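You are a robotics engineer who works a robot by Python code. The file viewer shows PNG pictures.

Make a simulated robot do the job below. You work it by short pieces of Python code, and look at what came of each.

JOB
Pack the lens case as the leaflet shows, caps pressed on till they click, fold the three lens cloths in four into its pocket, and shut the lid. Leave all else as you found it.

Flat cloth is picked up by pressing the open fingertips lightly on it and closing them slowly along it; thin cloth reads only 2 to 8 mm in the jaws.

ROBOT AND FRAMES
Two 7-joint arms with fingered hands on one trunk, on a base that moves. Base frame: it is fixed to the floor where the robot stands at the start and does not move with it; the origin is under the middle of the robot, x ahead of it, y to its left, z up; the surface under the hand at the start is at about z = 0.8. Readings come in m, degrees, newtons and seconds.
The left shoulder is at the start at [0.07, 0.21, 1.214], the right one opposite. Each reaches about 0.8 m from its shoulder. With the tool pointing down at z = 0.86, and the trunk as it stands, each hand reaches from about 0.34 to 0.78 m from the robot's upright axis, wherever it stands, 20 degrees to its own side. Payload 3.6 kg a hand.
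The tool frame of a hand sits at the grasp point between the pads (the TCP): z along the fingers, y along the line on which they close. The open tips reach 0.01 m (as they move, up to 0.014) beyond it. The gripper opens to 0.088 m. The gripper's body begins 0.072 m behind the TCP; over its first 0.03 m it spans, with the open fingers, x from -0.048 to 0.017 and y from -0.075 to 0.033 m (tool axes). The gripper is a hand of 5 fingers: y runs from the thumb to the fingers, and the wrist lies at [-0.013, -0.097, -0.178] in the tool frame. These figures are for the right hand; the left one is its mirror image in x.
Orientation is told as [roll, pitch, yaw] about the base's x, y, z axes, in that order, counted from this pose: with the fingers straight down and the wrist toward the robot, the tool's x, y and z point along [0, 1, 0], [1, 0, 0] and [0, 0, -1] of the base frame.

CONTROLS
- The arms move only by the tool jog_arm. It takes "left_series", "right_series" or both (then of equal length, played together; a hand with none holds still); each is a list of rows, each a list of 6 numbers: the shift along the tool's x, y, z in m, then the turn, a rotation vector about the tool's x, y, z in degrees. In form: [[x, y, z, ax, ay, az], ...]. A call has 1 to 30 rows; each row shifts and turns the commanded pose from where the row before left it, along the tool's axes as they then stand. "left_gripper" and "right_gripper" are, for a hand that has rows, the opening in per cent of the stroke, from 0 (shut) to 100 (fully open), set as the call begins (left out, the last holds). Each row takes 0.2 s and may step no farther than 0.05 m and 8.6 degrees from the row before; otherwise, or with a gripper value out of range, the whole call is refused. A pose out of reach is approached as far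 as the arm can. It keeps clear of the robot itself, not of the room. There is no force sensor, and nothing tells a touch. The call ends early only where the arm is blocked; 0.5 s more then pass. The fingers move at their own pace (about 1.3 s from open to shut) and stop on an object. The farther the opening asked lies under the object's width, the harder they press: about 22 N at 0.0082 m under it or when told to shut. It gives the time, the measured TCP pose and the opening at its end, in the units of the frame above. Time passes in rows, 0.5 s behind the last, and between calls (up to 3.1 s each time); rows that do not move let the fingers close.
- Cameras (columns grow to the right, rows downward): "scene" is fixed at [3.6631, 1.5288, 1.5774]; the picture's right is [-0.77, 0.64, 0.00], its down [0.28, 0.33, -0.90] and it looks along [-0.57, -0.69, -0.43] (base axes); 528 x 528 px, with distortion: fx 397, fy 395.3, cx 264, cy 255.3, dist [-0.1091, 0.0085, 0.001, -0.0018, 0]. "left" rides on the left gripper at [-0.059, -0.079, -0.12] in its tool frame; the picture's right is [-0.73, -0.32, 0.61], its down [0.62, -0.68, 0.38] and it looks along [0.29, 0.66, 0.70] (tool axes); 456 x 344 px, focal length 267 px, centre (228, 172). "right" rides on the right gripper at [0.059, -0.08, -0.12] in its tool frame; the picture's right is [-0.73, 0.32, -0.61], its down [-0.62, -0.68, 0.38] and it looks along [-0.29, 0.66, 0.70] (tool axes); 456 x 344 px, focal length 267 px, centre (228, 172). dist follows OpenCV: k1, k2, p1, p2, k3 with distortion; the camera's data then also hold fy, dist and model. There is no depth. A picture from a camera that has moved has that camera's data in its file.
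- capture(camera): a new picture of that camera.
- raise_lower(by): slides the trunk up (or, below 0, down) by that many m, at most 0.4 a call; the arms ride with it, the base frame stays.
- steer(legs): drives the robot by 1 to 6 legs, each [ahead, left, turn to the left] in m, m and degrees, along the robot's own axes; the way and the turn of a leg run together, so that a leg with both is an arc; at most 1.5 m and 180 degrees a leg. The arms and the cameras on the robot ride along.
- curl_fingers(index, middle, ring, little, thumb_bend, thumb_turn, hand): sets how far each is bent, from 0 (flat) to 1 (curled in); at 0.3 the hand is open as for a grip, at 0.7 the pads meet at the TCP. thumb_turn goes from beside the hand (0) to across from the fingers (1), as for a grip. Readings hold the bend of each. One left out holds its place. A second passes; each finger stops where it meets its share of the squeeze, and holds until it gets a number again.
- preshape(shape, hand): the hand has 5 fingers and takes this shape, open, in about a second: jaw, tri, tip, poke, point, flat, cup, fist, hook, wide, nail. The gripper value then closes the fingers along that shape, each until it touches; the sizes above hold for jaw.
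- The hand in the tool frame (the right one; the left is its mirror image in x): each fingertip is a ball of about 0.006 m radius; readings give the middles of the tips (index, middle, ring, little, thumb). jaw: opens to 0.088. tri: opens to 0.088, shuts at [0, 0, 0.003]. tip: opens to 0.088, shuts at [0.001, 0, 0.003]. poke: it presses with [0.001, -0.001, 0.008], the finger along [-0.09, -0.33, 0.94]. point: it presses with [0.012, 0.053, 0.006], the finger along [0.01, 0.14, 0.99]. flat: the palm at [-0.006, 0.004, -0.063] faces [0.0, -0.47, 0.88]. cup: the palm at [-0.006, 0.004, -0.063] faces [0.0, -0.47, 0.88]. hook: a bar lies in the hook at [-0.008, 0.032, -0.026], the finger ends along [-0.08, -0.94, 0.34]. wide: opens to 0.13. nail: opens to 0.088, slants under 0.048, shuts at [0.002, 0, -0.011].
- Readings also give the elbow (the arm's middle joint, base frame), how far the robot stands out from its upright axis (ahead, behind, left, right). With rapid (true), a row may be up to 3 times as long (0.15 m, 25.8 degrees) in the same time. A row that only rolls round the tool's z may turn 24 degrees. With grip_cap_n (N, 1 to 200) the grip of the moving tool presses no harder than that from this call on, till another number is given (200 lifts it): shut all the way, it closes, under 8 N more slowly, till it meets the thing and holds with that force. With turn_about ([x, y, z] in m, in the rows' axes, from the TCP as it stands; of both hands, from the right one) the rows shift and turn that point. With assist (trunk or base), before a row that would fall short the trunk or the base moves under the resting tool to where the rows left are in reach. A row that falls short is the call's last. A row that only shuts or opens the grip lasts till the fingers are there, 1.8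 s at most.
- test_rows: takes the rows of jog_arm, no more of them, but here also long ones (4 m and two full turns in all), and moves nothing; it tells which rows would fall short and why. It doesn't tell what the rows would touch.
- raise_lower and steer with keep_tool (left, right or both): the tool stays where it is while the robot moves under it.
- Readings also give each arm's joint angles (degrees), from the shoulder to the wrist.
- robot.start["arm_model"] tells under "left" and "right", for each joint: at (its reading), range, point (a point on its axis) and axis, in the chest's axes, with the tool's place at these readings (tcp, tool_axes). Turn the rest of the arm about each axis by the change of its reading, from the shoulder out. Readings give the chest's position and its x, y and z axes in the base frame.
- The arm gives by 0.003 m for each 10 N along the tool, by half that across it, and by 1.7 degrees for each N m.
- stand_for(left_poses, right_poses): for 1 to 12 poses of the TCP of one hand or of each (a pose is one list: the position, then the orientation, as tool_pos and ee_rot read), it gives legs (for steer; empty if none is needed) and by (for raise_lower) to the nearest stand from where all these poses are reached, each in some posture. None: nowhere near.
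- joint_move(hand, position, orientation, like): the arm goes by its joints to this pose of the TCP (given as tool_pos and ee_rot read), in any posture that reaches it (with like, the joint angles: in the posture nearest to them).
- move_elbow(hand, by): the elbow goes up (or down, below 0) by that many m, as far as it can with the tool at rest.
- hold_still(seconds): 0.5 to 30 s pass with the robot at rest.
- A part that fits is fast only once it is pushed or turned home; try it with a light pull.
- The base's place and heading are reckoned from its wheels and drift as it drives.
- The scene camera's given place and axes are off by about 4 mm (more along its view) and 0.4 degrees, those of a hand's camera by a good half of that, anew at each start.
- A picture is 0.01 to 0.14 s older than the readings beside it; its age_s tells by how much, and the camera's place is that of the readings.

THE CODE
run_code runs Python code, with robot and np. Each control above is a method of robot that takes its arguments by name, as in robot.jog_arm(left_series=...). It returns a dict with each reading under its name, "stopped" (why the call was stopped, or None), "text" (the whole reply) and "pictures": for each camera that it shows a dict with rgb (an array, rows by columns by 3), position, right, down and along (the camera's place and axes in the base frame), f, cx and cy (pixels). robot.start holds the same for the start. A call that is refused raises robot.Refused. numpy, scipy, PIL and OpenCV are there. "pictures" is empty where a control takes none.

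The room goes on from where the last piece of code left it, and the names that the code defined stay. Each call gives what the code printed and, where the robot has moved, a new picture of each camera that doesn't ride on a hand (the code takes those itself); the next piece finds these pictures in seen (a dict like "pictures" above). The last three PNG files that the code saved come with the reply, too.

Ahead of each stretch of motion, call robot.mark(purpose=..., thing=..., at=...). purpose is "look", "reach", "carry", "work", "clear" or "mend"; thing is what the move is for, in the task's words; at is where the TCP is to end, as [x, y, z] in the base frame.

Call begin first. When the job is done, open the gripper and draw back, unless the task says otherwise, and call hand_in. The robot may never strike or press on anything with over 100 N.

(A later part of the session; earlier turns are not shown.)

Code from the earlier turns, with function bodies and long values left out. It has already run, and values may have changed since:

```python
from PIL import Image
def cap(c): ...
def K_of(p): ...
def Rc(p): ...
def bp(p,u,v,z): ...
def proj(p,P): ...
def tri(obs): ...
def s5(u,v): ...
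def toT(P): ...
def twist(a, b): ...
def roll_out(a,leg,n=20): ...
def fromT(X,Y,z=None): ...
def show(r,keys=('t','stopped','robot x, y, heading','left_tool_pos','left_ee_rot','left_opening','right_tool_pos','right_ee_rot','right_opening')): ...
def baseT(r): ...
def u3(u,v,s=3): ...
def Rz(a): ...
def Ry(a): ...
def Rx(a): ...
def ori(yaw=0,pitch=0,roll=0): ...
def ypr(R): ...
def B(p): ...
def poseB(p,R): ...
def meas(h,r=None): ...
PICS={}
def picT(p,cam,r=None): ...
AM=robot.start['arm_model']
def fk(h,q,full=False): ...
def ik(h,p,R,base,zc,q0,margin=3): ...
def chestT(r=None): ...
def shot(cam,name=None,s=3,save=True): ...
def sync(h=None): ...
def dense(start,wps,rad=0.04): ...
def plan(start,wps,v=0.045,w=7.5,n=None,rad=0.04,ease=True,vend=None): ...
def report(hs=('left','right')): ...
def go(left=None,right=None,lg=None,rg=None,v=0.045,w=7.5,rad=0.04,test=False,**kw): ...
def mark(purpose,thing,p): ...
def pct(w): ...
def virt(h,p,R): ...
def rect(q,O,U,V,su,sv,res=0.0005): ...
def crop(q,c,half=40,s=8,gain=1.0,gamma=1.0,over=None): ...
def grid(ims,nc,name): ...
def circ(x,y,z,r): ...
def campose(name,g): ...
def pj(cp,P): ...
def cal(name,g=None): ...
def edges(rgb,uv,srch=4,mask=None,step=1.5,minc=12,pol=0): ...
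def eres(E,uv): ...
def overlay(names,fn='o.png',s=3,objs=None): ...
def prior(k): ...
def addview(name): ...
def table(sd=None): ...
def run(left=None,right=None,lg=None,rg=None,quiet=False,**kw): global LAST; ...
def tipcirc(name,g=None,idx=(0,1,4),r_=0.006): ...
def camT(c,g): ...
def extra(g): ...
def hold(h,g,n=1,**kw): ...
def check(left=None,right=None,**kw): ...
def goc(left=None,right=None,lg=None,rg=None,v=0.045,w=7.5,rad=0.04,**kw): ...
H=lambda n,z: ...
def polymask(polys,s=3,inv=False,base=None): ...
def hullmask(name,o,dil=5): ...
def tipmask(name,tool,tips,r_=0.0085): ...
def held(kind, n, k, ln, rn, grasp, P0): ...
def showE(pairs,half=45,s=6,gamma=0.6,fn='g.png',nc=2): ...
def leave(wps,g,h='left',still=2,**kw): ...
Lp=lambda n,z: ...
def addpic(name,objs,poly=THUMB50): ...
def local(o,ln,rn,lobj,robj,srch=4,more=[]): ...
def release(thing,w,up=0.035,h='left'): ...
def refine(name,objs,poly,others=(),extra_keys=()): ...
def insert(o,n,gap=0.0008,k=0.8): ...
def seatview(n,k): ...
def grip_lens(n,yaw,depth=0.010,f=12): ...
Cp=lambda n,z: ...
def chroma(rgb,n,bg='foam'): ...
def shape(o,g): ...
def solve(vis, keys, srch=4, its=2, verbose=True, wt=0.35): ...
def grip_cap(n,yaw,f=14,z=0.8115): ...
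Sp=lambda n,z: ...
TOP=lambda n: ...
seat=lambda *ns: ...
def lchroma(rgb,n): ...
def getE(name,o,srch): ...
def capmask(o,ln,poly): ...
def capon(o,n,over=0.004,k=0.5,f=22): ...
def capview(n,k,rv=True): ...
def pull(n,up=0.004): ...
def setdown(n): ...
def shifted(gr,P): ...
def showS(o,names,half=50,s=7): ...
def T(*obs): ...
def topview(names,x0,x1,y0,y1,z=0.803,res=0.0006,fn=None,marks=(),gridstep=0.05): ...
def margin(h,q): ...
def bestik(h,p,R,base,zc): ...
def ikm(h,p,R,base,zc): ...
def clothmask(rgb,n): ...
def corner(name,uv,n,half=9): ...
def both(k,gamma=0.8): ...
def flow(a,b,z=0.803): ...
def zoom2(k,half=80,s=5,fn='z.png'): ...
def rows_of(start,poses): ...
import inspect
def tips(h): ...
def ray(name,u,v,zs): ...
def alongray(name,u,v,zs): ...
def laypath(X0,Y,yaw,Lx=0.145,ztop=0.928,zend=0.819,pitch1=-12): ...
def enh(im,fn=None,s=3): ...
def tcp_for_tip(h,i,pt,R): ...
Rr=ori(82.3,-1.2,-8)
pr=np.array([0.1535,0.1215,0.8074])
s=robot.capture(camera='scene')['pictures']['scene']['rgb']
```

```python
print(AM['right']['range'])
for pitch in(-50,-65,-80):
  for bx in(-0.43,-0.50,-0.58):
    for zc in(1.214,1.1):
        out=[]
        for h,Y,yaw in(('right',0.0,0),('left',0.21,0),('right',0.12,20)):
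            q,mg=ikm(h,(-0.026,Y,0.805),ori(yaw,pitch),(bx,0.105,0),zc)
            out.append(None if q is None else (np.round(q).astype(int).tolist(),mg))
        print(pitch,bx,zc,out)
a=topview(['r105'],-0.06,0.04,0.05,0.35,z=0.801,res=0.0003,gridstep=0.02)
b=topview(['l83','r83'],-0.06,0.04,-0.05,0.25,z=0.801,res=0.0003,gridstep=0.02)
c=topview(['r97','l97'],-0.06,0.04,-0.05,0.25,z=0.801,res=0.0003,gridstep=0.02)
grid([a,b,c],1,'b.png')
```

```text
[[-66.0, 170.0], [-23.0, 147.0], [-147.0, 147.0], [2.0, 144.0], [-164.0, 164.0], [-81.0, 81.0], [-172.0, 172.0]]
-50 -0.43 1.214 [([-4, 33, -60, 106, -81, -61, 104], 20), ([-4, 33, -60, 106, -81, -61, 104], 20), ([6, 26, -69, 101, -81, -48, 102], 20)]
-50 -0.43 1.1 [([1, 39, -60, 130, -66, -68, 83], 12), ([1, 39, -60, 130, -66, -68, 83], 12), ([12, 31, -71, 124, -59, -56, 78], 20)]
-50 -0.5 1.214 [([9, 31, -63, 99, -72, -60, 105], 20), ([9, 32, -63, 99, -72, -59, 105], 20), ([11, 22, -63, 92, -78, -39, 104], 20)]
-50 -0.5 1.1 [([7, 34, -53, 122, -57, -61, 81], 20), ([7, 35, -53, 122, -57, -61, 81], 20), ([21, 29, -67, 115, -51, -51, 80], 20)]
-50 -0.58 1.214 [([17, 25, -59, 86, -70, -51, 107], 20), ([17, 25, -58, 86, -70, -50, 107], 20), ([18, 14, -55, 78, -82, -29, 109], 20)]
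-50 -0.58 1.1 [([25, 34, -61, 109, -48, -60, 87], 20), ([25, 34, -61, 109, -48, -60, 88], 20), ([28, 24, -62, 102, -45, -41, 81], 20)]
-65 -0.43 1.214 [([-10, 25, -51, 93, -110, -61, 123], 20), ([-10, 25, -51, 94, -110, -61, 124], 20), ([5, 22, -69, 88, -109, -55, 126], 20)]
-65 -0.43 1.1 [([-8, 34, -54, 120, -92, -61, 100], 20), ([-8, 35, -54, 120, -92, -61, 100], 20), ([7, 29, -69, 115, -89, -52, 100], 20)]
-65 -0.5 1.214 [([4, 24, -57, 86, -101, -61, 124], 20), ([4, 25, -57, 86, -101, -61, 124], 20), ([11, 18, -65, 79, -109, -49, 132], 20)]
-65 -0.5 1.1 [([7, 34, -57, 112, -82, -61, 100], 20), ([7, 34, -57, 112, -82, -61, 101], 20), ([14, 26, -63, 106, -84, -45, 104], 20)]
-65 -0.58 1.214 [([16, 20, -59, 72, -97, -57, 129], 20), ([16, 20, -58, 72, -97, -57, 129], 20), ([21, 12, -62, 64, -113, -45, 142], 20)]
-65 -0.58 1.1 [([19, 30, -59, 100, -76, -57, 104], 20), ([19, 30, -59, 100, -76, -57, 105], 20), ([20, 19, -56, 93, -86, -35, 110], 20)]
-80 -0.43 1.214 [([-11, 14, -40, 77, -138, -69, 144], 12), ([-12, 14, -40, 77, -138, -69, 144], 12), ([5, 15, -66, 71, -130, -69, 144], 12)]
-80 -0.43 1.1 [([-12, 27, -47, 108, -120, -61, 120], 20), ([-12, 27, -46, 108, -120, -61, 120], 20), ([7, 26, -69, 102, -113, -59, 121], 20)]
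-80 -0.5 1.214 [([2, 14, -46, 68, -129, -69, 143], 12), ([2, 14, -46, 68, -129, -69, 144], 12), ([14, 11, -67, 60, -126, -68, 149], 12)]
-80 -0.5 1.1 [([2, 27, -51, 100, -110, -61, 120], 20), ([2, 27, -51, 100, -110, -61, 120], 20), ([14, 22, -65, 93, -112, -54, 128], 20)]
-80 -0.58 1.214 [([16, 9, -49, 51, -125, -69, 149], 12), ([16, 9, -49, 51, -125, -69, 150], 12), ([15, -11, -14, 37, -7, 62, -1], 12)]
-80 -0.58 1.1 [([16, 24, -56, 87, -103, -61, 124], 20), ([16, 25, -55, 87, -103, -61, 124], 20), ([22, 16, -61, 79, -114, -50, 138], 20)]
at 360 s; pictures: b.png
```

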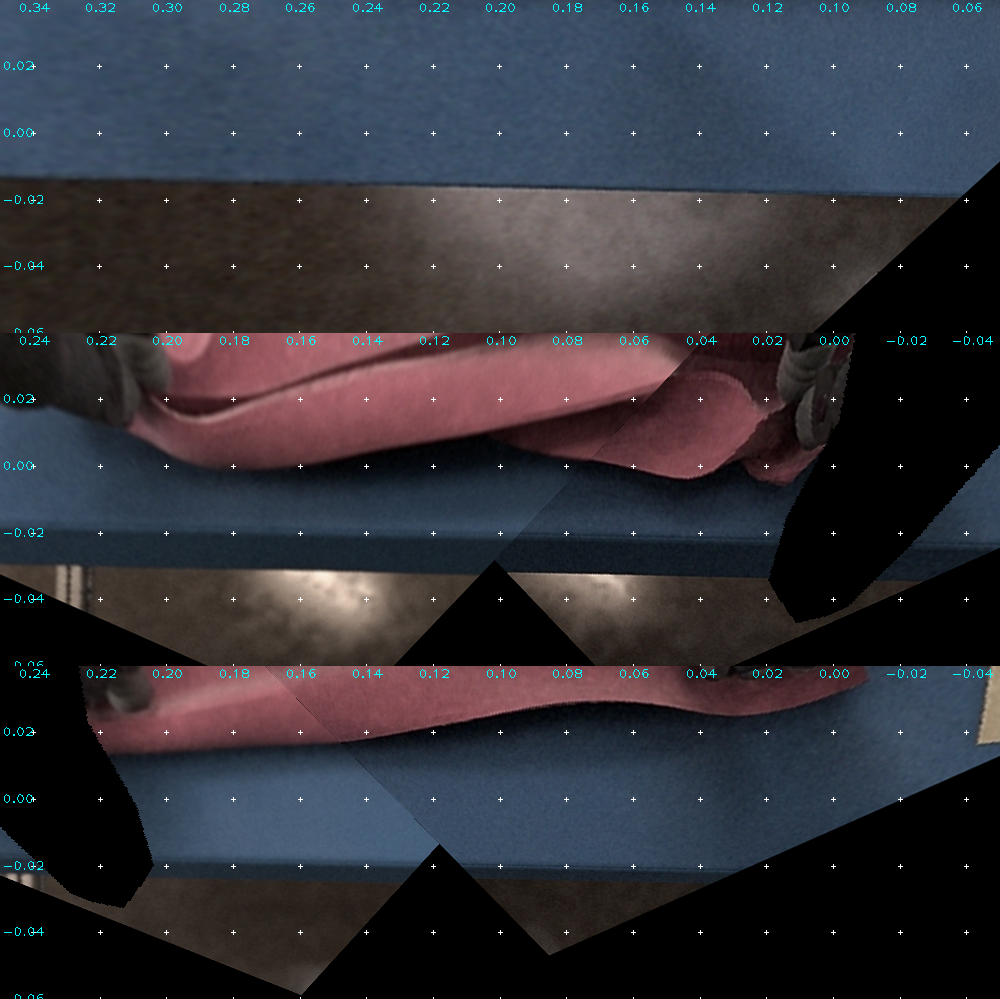

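```python
mark('reach','pink lens cloth',(0.06,0.12,0.88))
w=[(pr+[0,0,0.035],Rr),(np.array([0.11,0.05,0.885]),ori(42,-0.5)),(np.array([0.065,-0.005,0.885]),ori(5,-0.5))]
wl=[(np.array([0.085,0.25,0.885]),ori(-3,-0.5))]
goc(left=wl,right=w,lg=pct(0.038),rg=pct(0.038),v=0.04,w=8.4,rad=0.02,grip_cap_n=200)
both(114)
a=topview(['r114','l114'],-0.02,0.22,-0.04,0.30,z=0.806,res=0.0003,fn='b.png',gridstep=0.02)
```

```text
t 363.6 stopped None
left [0.0849 0.2502 0.8858] [-3.3 -0.4 -0.3] err [-0.1  0.2  0.8] [-0.29  0.12 -0.3 ] open 0.0371 q [87.4, 44.3, -115.8, 113.0, 34.5, -57.8, 89.5]
right [ 0.0652 -0.0066  0.8858] [ 5.1 -0.6  0.3] err [ 0.2 -1.6  0.8] [ 0.31 -0.07  0.1 ] open 0.0378 q [84.4, 40.9, -112.9, 116.1, 32.4, -63.2, 91.7]
at 364 s; pictures: scene, g.png, b.png
```

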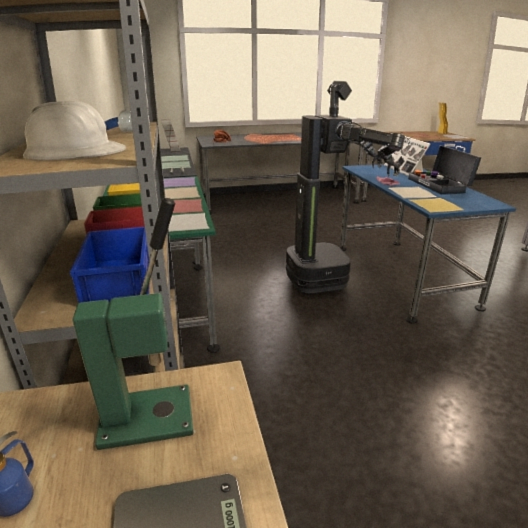

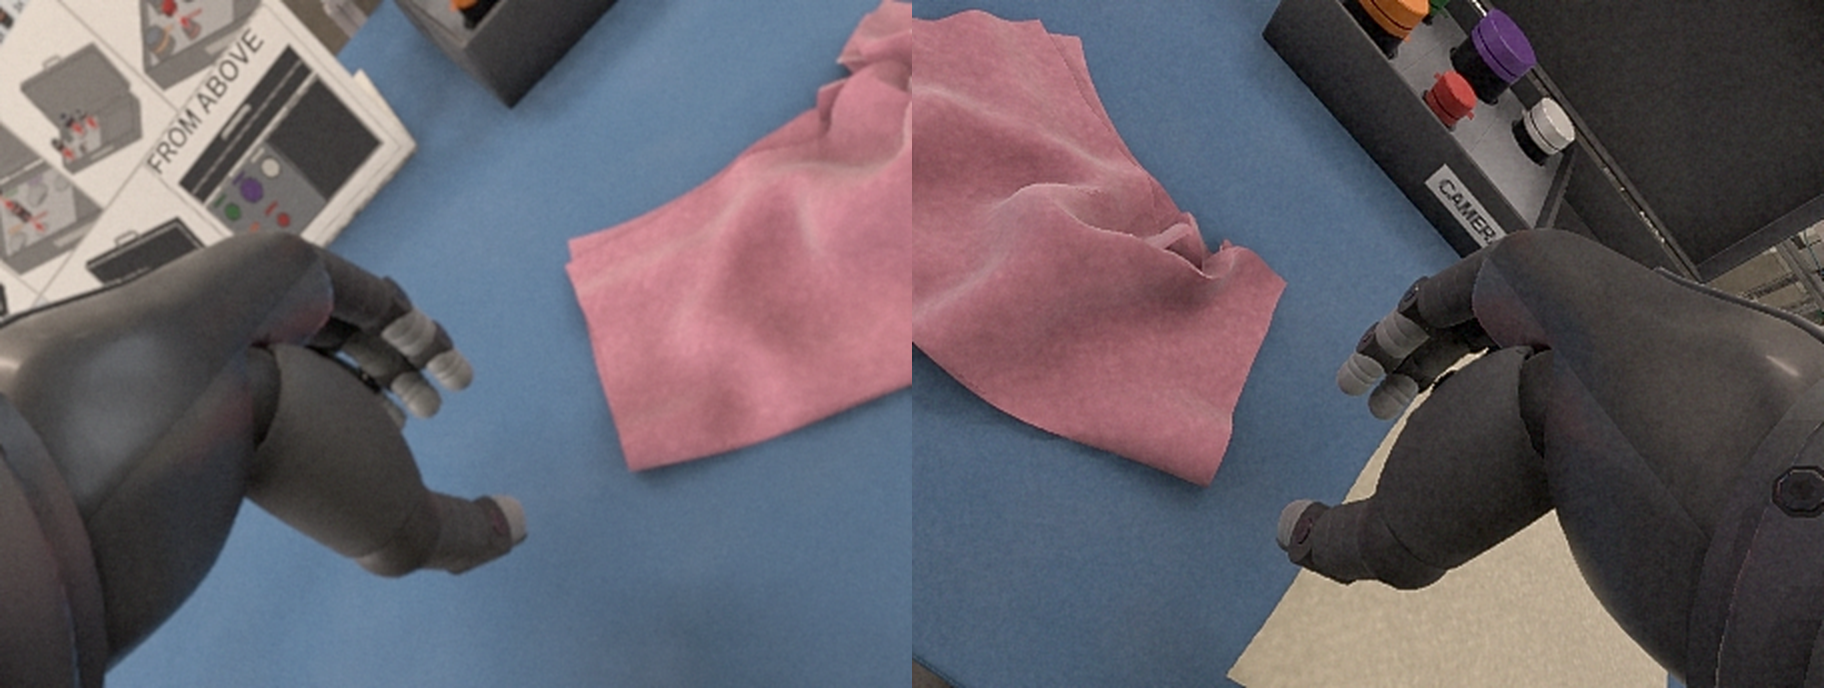

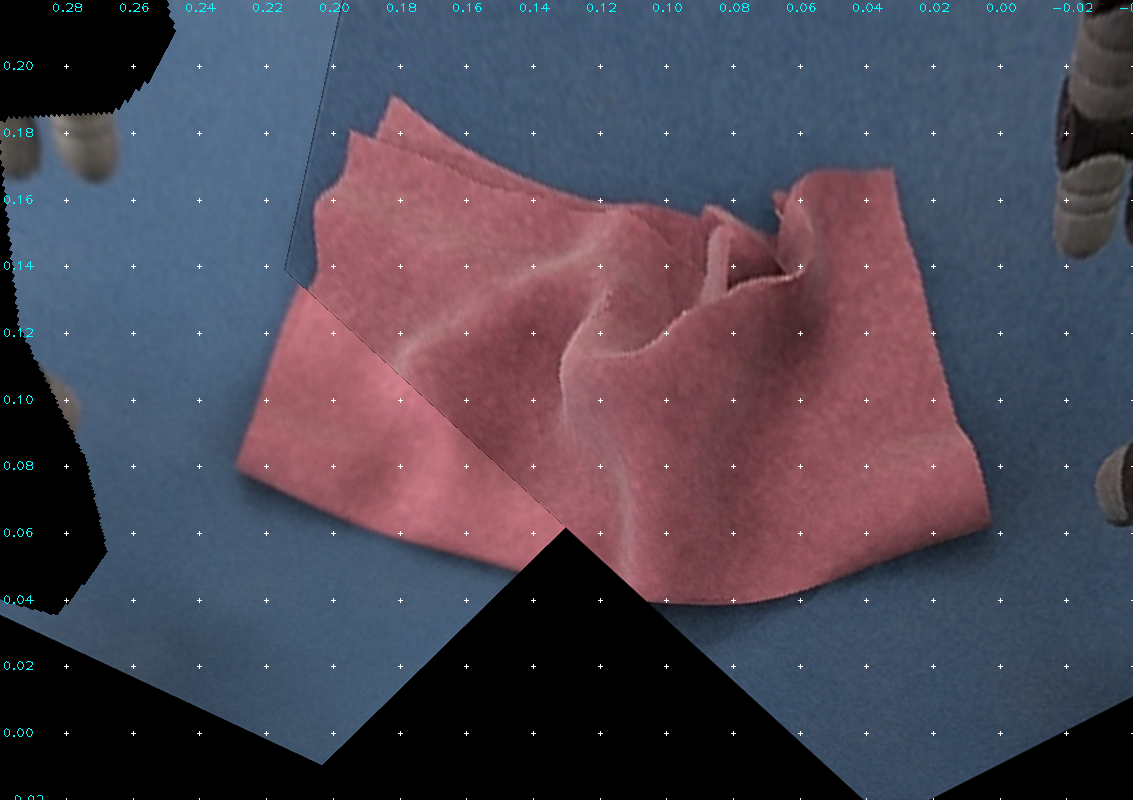

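```python
def dirv(yaw): return np.array([np.cos(np.radians(yaw)),np.sin(np.radians(yaw)),0.])
Rl=ori(-22,-3);Rr=ori(18,-3)
pl=np.array([0.0715,0.211,0.8130])+0.009*dirv(-22);pr=np.array([0.056,0.022,0.8130])+0.009*dirv(18)
mark('reach','pink lens cloth',pl)
goc(left=[(pl+[0,0,0.025],Rl),(pl,Rl)],right=[(pr+[0,0,0.025],Rr),(pr,Rr)],lg=pct(0.032),rg=pct(0.032),v=0.022,rad=0.012)
tips('left');tips('right');both('115a')
mark('work','pink lens cloth',pl)
run(left=[(pl,Rl)]*6,right=[(pr,Rr)]*6,lg=0,rg=0,grip_cap_n=14)
tips('left');tips('right');both(115)
grid([crop(PICS[n],c,80,3,gamma=1.1,gain=1.15) for n,c in(('l115a',(245,220)),('r115a',(205,220)),('l115',(245,220)),('r115',(205,220)))],4,'c.png')
```

```text
t 365.2 stopped None
left [0.0797 0.2073 0.8136] [-21.8  -3.2   0.1] err [-0.1 -0.3  0.6] [ 0.02 -0.22  0.21] open 0.0307 q [78.3, 38.1, -118.8, 103.8, 20.5, -42.4, 84.9]
right [0.0654 0.0236 0.8138] [17.8 -3.2 -0.1] err [ 0.8 -1.2  0.8] [-0.03 -0.22 -0.21] open 0.0308 q [75.9, 35.3, -116.4, 106.4, 19.1, -51.0, 89.7]
left tips y [ 22.1  22.6  21.8  23.4 -23.7] z [ 3.9  2.6 -0.1 -9.4  2.6] thumb x -0.2 dist idx/mid/ring [46.2 47.5 51. ]
right tips y [ 21.5  22.1  23.3  24.3 -23.3] z [  3.4   3.7   0.5 -10.1   2.7] thumb x -0.1 dist idx/mid/ring [45.1 46.4 51.9]
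t 368.1 stopped None
left [0.0795 0.2073 0.8153] [-21.8  -3.2   0.1] err [-0.4 -0.3  2.3] [ 0.02 -0.22  0.21] open 0.0 q [78.6, 38.1, -118.8, 103.9, 20.9, -42.4, 84.8]
right [0.0655 0.0242 0.8136] [17.8 -3.2 -0.1] err [ 0.9 -0.6  0.6] [-0.03 -0.22 -0.21] open 0.0 q [75.8, 35.1, -116.4, 106.1, 19.2, -50.9, 89.7]
left tips y [ 2.1  1.9 -1.9  0.3 -4.2] z [  4.1   3.6  -0.3 -10.1   3. ] thumb x -0.2 dist idx/mid/ring [ 8.7 11.1 24.1]
right tips y [ 2.1 -0.8 -2.1 -0.3 -4.1] z [ 2.7  3.2 -0.1 -9.9  3.2] thumb x 1.2 dist idx/mid/ring [10.9 12.2 24.7]
at 368 s; pictures: scene, g.png, c.png
```

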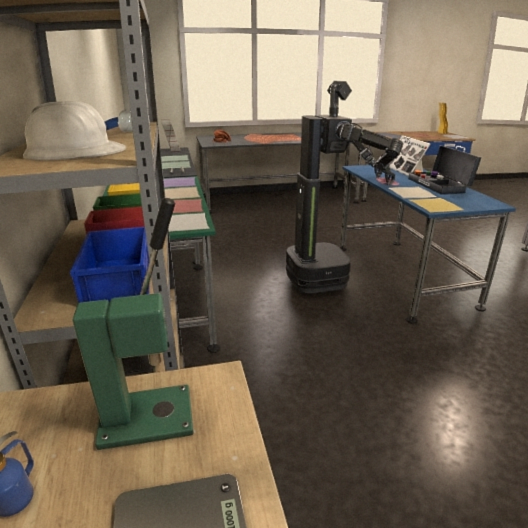

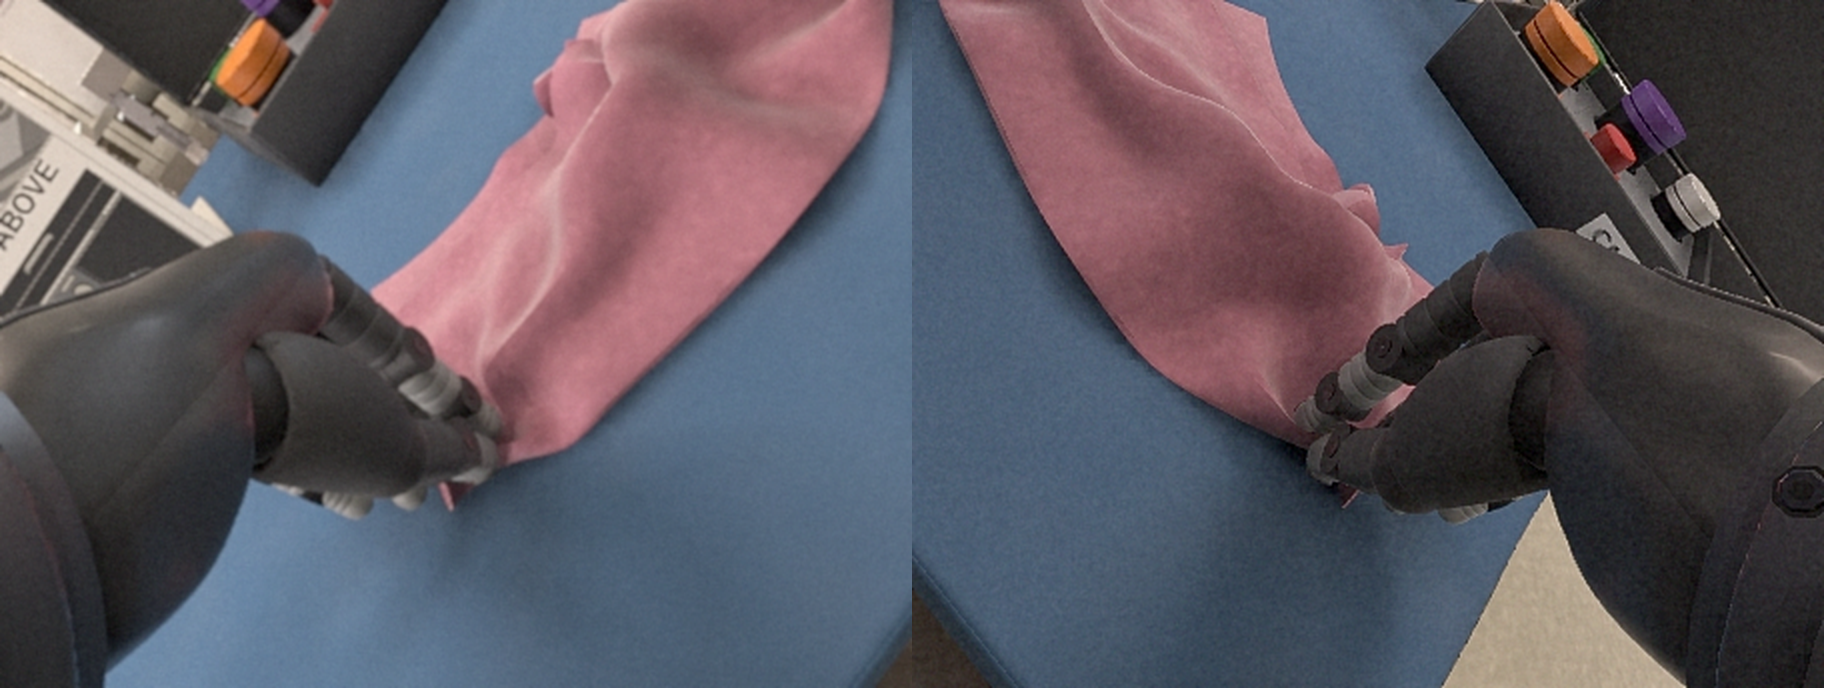

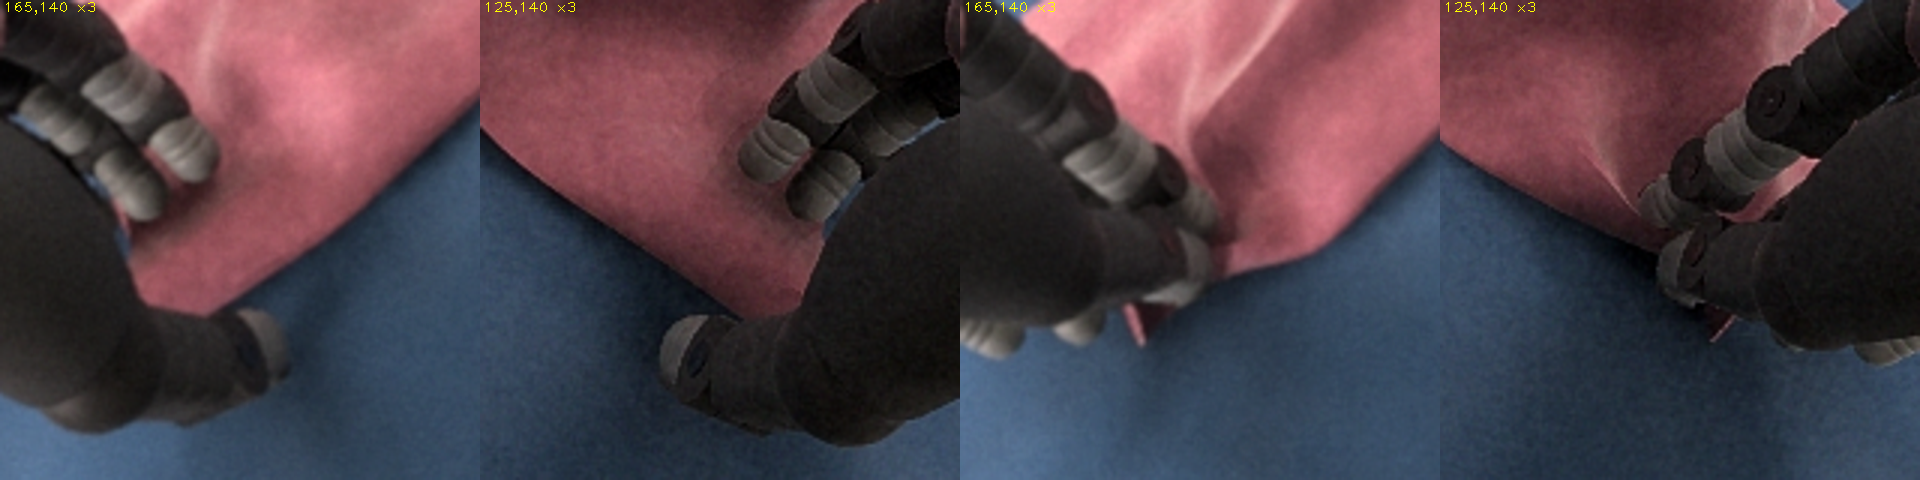

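```python
report()
mark('work','pink lens cloth',(0.07,0.115,0.845))
goc(left=[(pl+[0,0,0.008],Rl),(np.array([0.076,0.212,0.845]),ori(-15,-3))],right=[(pr+[0,0,0.008],Rr),(np.array([0.066,0.018,0.845]),ori(14,-3))],v=0.012,rad=0.005)
tips('left');tips('right');both(116)
```

```text
t 368.1 stopped None
left [0.0795 0.2073 0.8153] [-21.8  -3.2   0.1] err [-0.4 -0.3  2.3] [ 0.02 -0.22  0.21] open 0.0 q [78.6, 38.1, -118.8, 103.9, 20.9, -42.4, 84.8]
right [0.0655 0.0242 0.8136] [17.8 -3.2 -0.1] err [ 0.9 -0.6  0.6] [-0.03 -0.22 -0.21] open 0.0 q [75.8, 35.1, -116.4, 106.1, 19.2, -50.9, 89.7]
t 369.3 stopped None
left [0.0763 0.2119 0.8456] [-15.1  -3.1   0. ] err [ 0.3 -0.1  0.6] [-0.03 -0.1  -0.1 ] open 0.0 q [80.8, 40.1, -116.4, 109.7, 24.1, -51.1, 87.5]
right [0.0668 0.0174 0.8453] [14.  -3.1  0. ] err [ 0.8 -0.6  0.3] [ 0.02 -0.1   0.  ] open 0.0 q [78.7, 37.4, -114.4, 110.9, 23.2, -56.0, 89.7]
left tips y [-1.7  4.5 -1.9  0.3  2.2] z [  2.2   4.6  -0.3 -10.1   1.7] thumb x 2.4 dist idx/mid/ring [ 8.8  7.8 21.7]
right tips y [ 1.6 -0.8 -2.1 -0.3 -4.1] z [ 2.6  3.2 -0.1 -9.9  3.2] thumb x 1.2 dist idx/mid/ring [10.8 12.2 24.7]
at 369 s; pictures: scene, g.png
```

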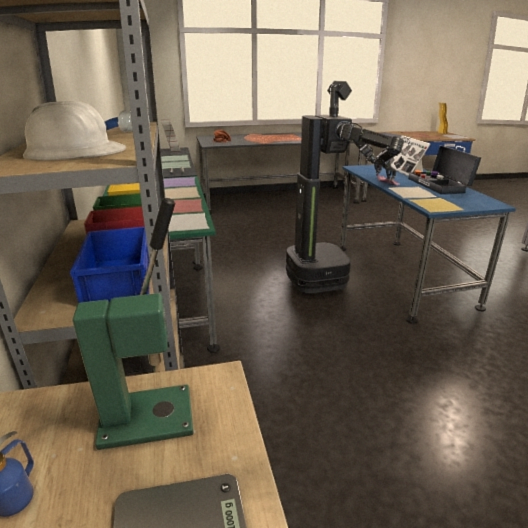

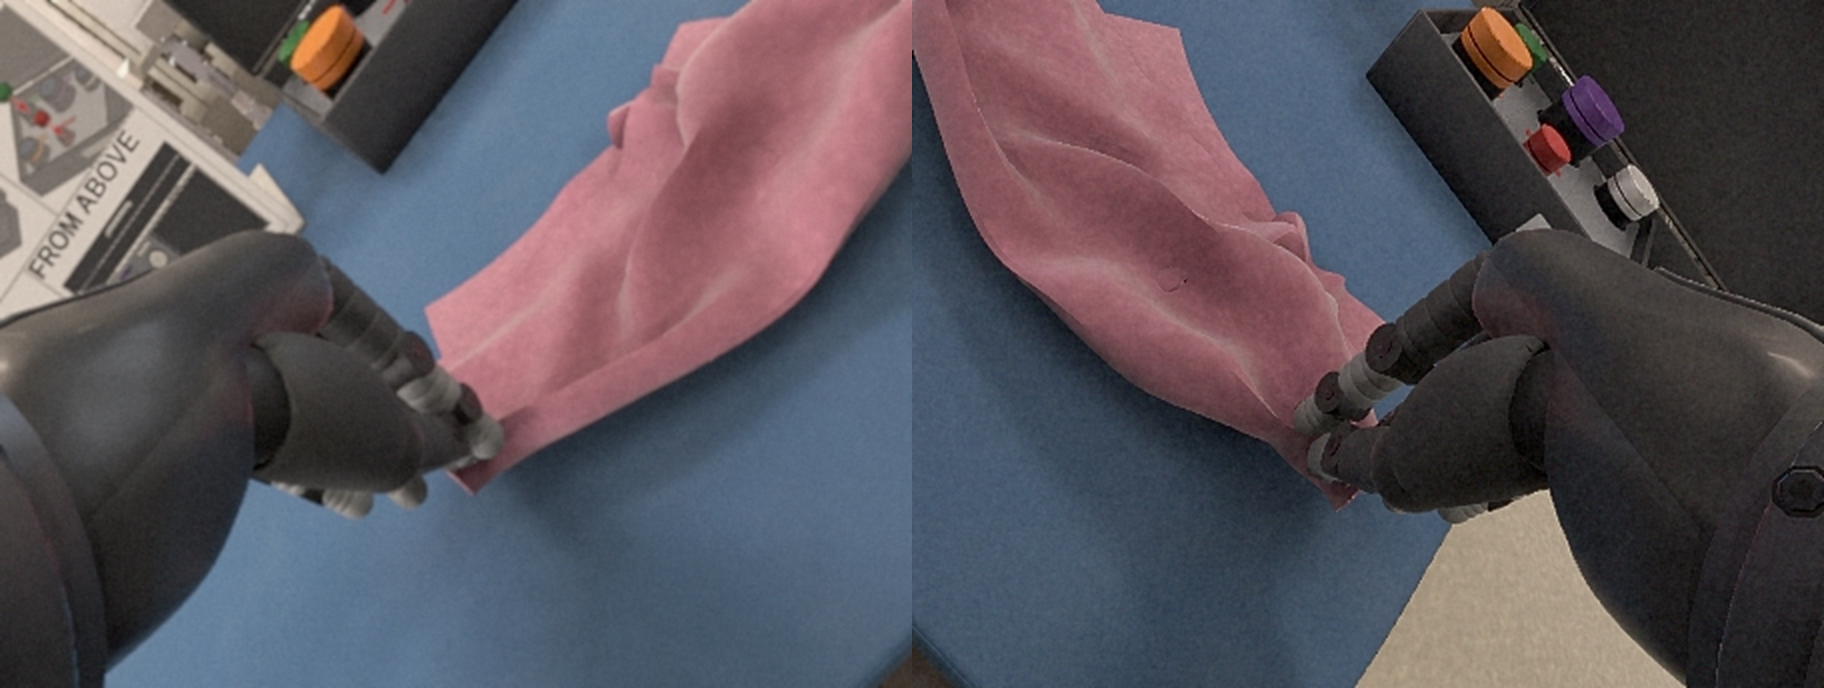

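```python
print(alongray('l116',*u3(473,493,2),(0.805,0.815,0.825,0.835,0.845)))
print(alongray('l115',*u3(452,510,2),(0.805,0.815,0.825)))
print(alongray('l116',*u3(540,450,2),(0.805,0.815,0.825,0.835)))
print(T(('l116',815*1.5,285*1.5),('r116',(1000-912)*1.5,260*1.5)))
s=robot.capture(camera='scene')['pictures']['scene']['rgb']
Image.fromarray(s[160:200,365:420]).resize((1100,800),Image.BICUBIC).save('a.png')
grid([crop(PICS['l116'],(255,220),60,8,gamma=1.0,gain=1.2)],1,'c.png')
```

```text
[[0.091, 0.234, 0.805], [0.083, 0.23, 0.815], [0.076, 0.227, 0.825], [0.068, 0.223, 0.835], [0.061, 0.219, 0.845]]
[[0.076, 0.227, 0.805], [0.067, 0.224, 0.815], [0.059, 0.22, 0.825]]
[[0.081, 0.205, 0.805], [0.074, 0.203, 0.815], [0.067, 0.201, 0.825], [0.06, 0.199, 0.835]]
(array([0.0419, 0.1175, 0.8144]), np.float64(0.5))
at 369 s; pictures: a.png, c.png
```

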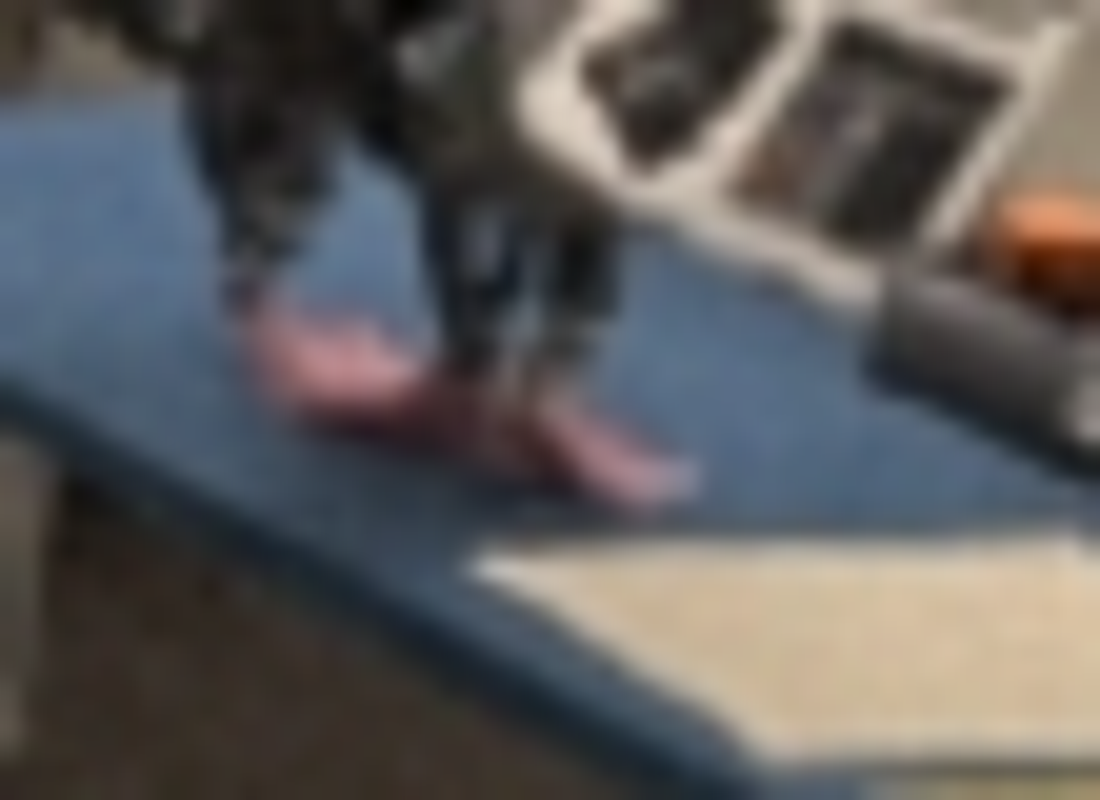

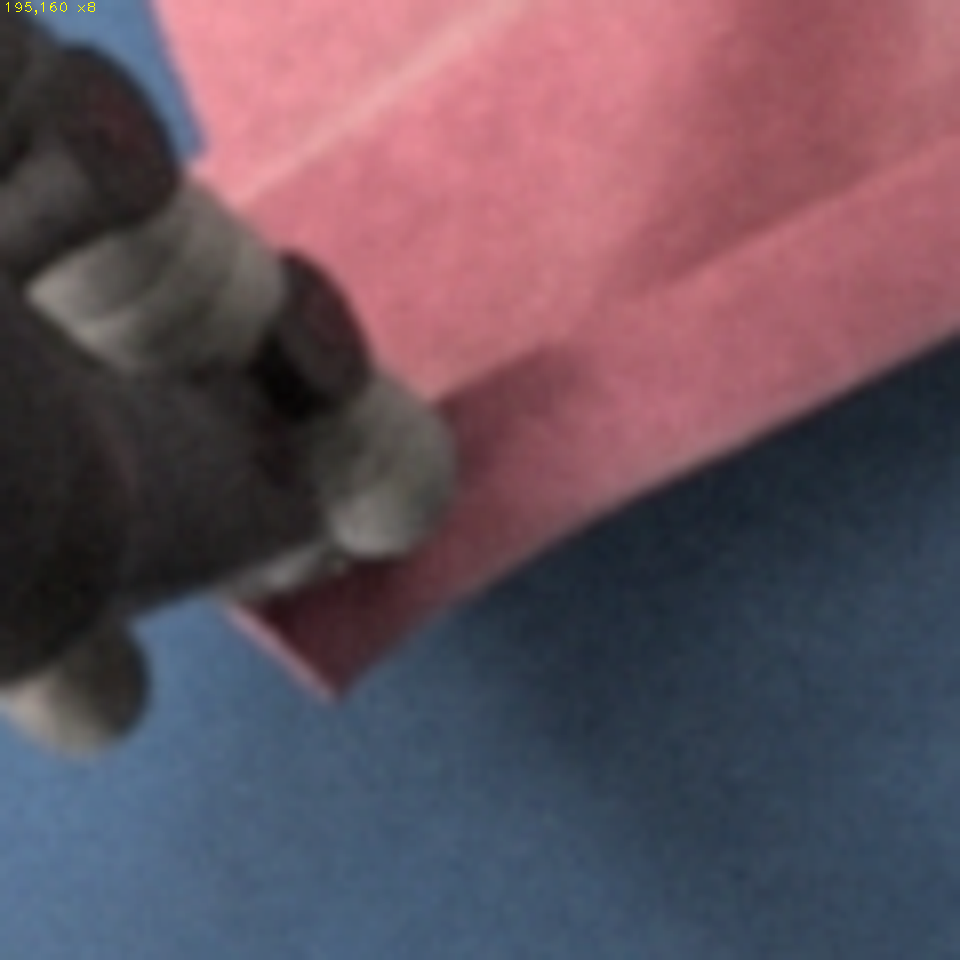

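```python
mark('work','pink lens cloth',(0.06,0.115,0.94))
goc(left=[(np.array([0.076,0.215,0.89]),ori(-12,-3)),(np.array([0.06,0.217,0.94]),ori(-10,-3))],right=[(np.array([0.072,0.015,0.89]),ori(12,-3)),(np.array([0.06,0.013,0.94]),ori(10,-3))],v=0.018,rad=0.02)
tips('left');tips('right');both(117)
s=robot.capture(camera='scene')['pictures']['scene']['rgb']
Image.fromarray(s[145:200,360:420]).resize((1080,990),Image.BICUBIC).save('a.png')
```

```text
t 371.3 stopped None
left [0.0598 0.2169 0.9407] [-10.1  -3.2  -0.2] err [-0.2 -0.1  0.7] [-0.23 -0.16 -0.11] open 0.0 q [92.8, 45.0, -113.4, 123.2, 36.4, -62.2, 87.2]
right [0.0604 0.0129 0.9406] [10.  -3.1  0.2] err [ 0.4 -0.1  0.6] [ 0.21 -0.06  0.01] open 0.0 q [90.3, 41.5, -110.3, 122.0, 36.7, -65.5, 88.0]
left tips y [-1.7  4.2 -1.9  0.3  2.2] z [  2.2   4.3  -0.3 -10.1   1.7] thumb x 2.4 dist idx/mid/ring [ 8.8  7.6 21.7]
right tips y [ 2.1 -0.8 -2.1 -0.3 -4.1] z [ 4.3  3.2 -0.1 -9.9  3.2] thumb x 1.2 dist idx/mid/ring [11.7 12.2 24.7]
at 372 s; pictures: scene, g.png, a.png
```

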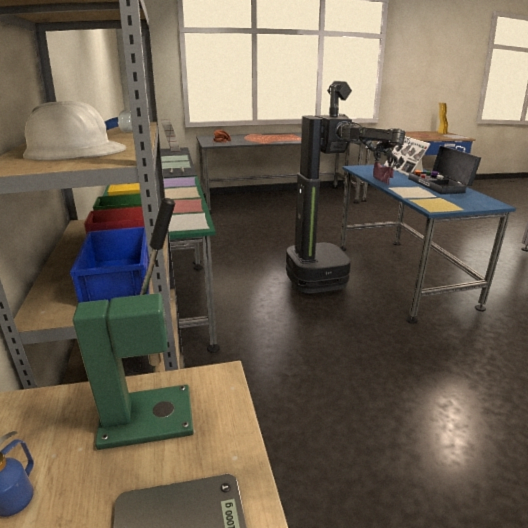

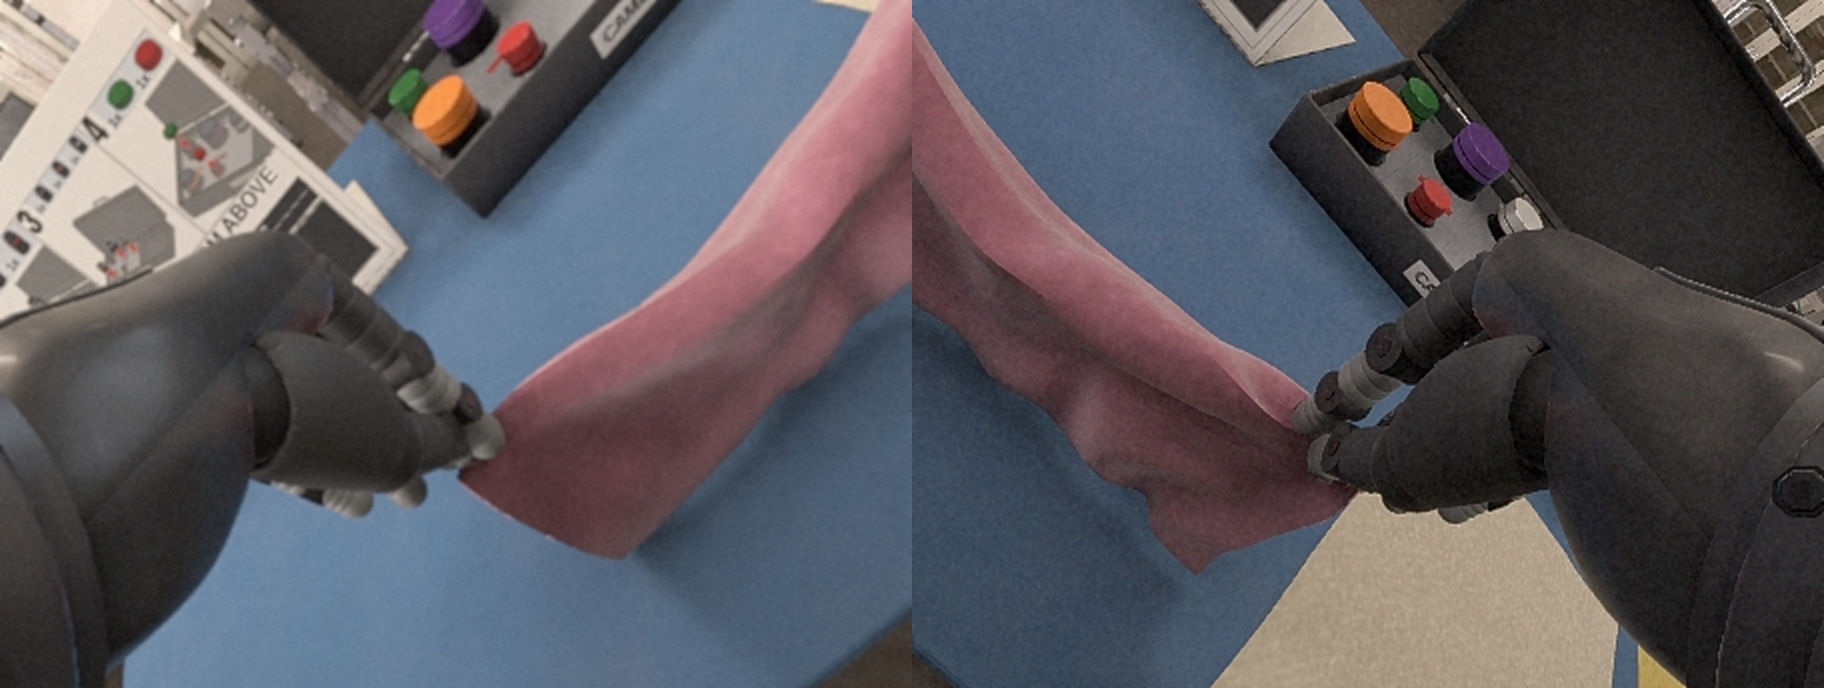

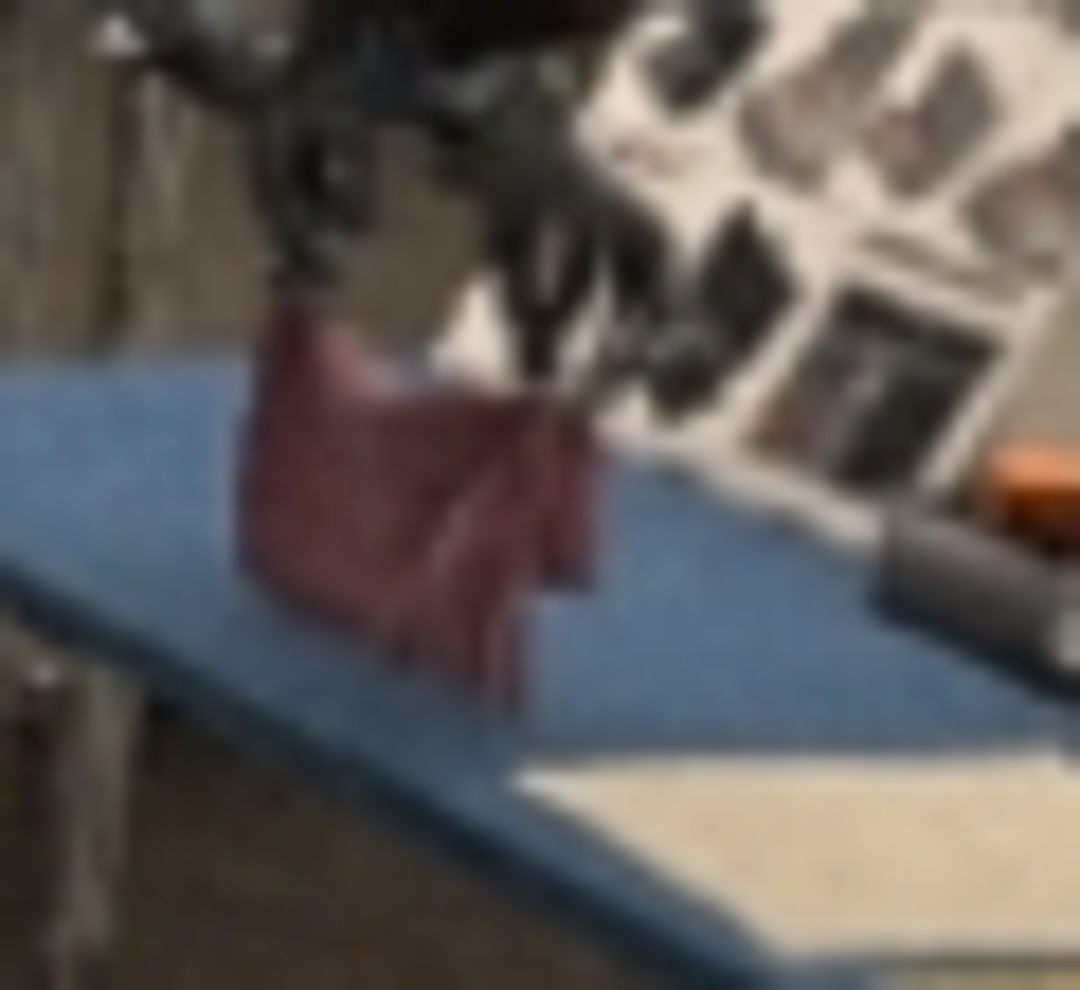

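```python
def P(x,y,z): return np.array([x,y,z],float)
wl=[(P(-0.01,0.218,0.955),ori(-16,0)),(P(-0.058,0.218,0.935),ori(-20,0)),(P(-0.058,0.218,0.875),ori(-20,0)),(P(0.0,0.218,0.848),ori(-15,0)),(P(0.045,0.218,0.826),ori(-12,0))]
wr=[(P(-0.01,0.012,0.955),ori(16,0)),(P(-0.058,0.012,0.935),ori(20,0)),(P(-0.058,0.012,0.865),ori(20,0)),(P(0.01,0.012,0.845),ori(15,0)),(P(0.075,0.013,0.826),ori(12,0))]
mark('work','pink lens cloth',(0.06,0.115,0.826))
goc(left=wl,right=wr,v=0.02,rad=0.02)
tips('left');tips('right');both(118)
s=robot.capture(camera='scene')['pictures']['scene']['rgb']
Image.fromarray(s[155:205,360:420]).resize((1080,900),Image.BICUBIC).save('a.png')
topview(['r118','l118'],-0.1,0.16,-0.04,0.30,z=0.803,res=0.0003,fn='b.png',gridstep=0.02);
```

```text
t 376.8 stopped None
left [0.0448 0.2175 0.8267] [-12.3  -0.2  -0.3] err [-0.2 -0.5  0.7] [-0.34 -0.13 -0.3 ] open 0.0 q [78.8, 40.7, -118.0, 113.0, 22.6, -54.9, 91.8]
right [0.0758 0.0131 0.8271] [12.   0.  -0.3] err [0.8 0.1 1.1] [-0.29 -0.06  0.  ] open 0.0 q [78.9, 34.9, -115.8, 105.6, 27.6, -54.0, 89.1]
left tips y [0.1 3.8 2.  3.6 2.2] z [ 2.2  4.7 -0.1 -9.5  1.7] thumb x 2.4 dist idx/mid/ring [ 8.1  6.9 21.1]
right tips y [ 2.1 -0.8 -2.1 -0.3 -3. ] z [ 4.3  3.2 -0.1 -9.9  2.6] thumb x 1.4 dist idx/mid/ring [11.1 12.1 24.8]
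at 378 s; pictures: scene, g.png, a.png, b.png
```

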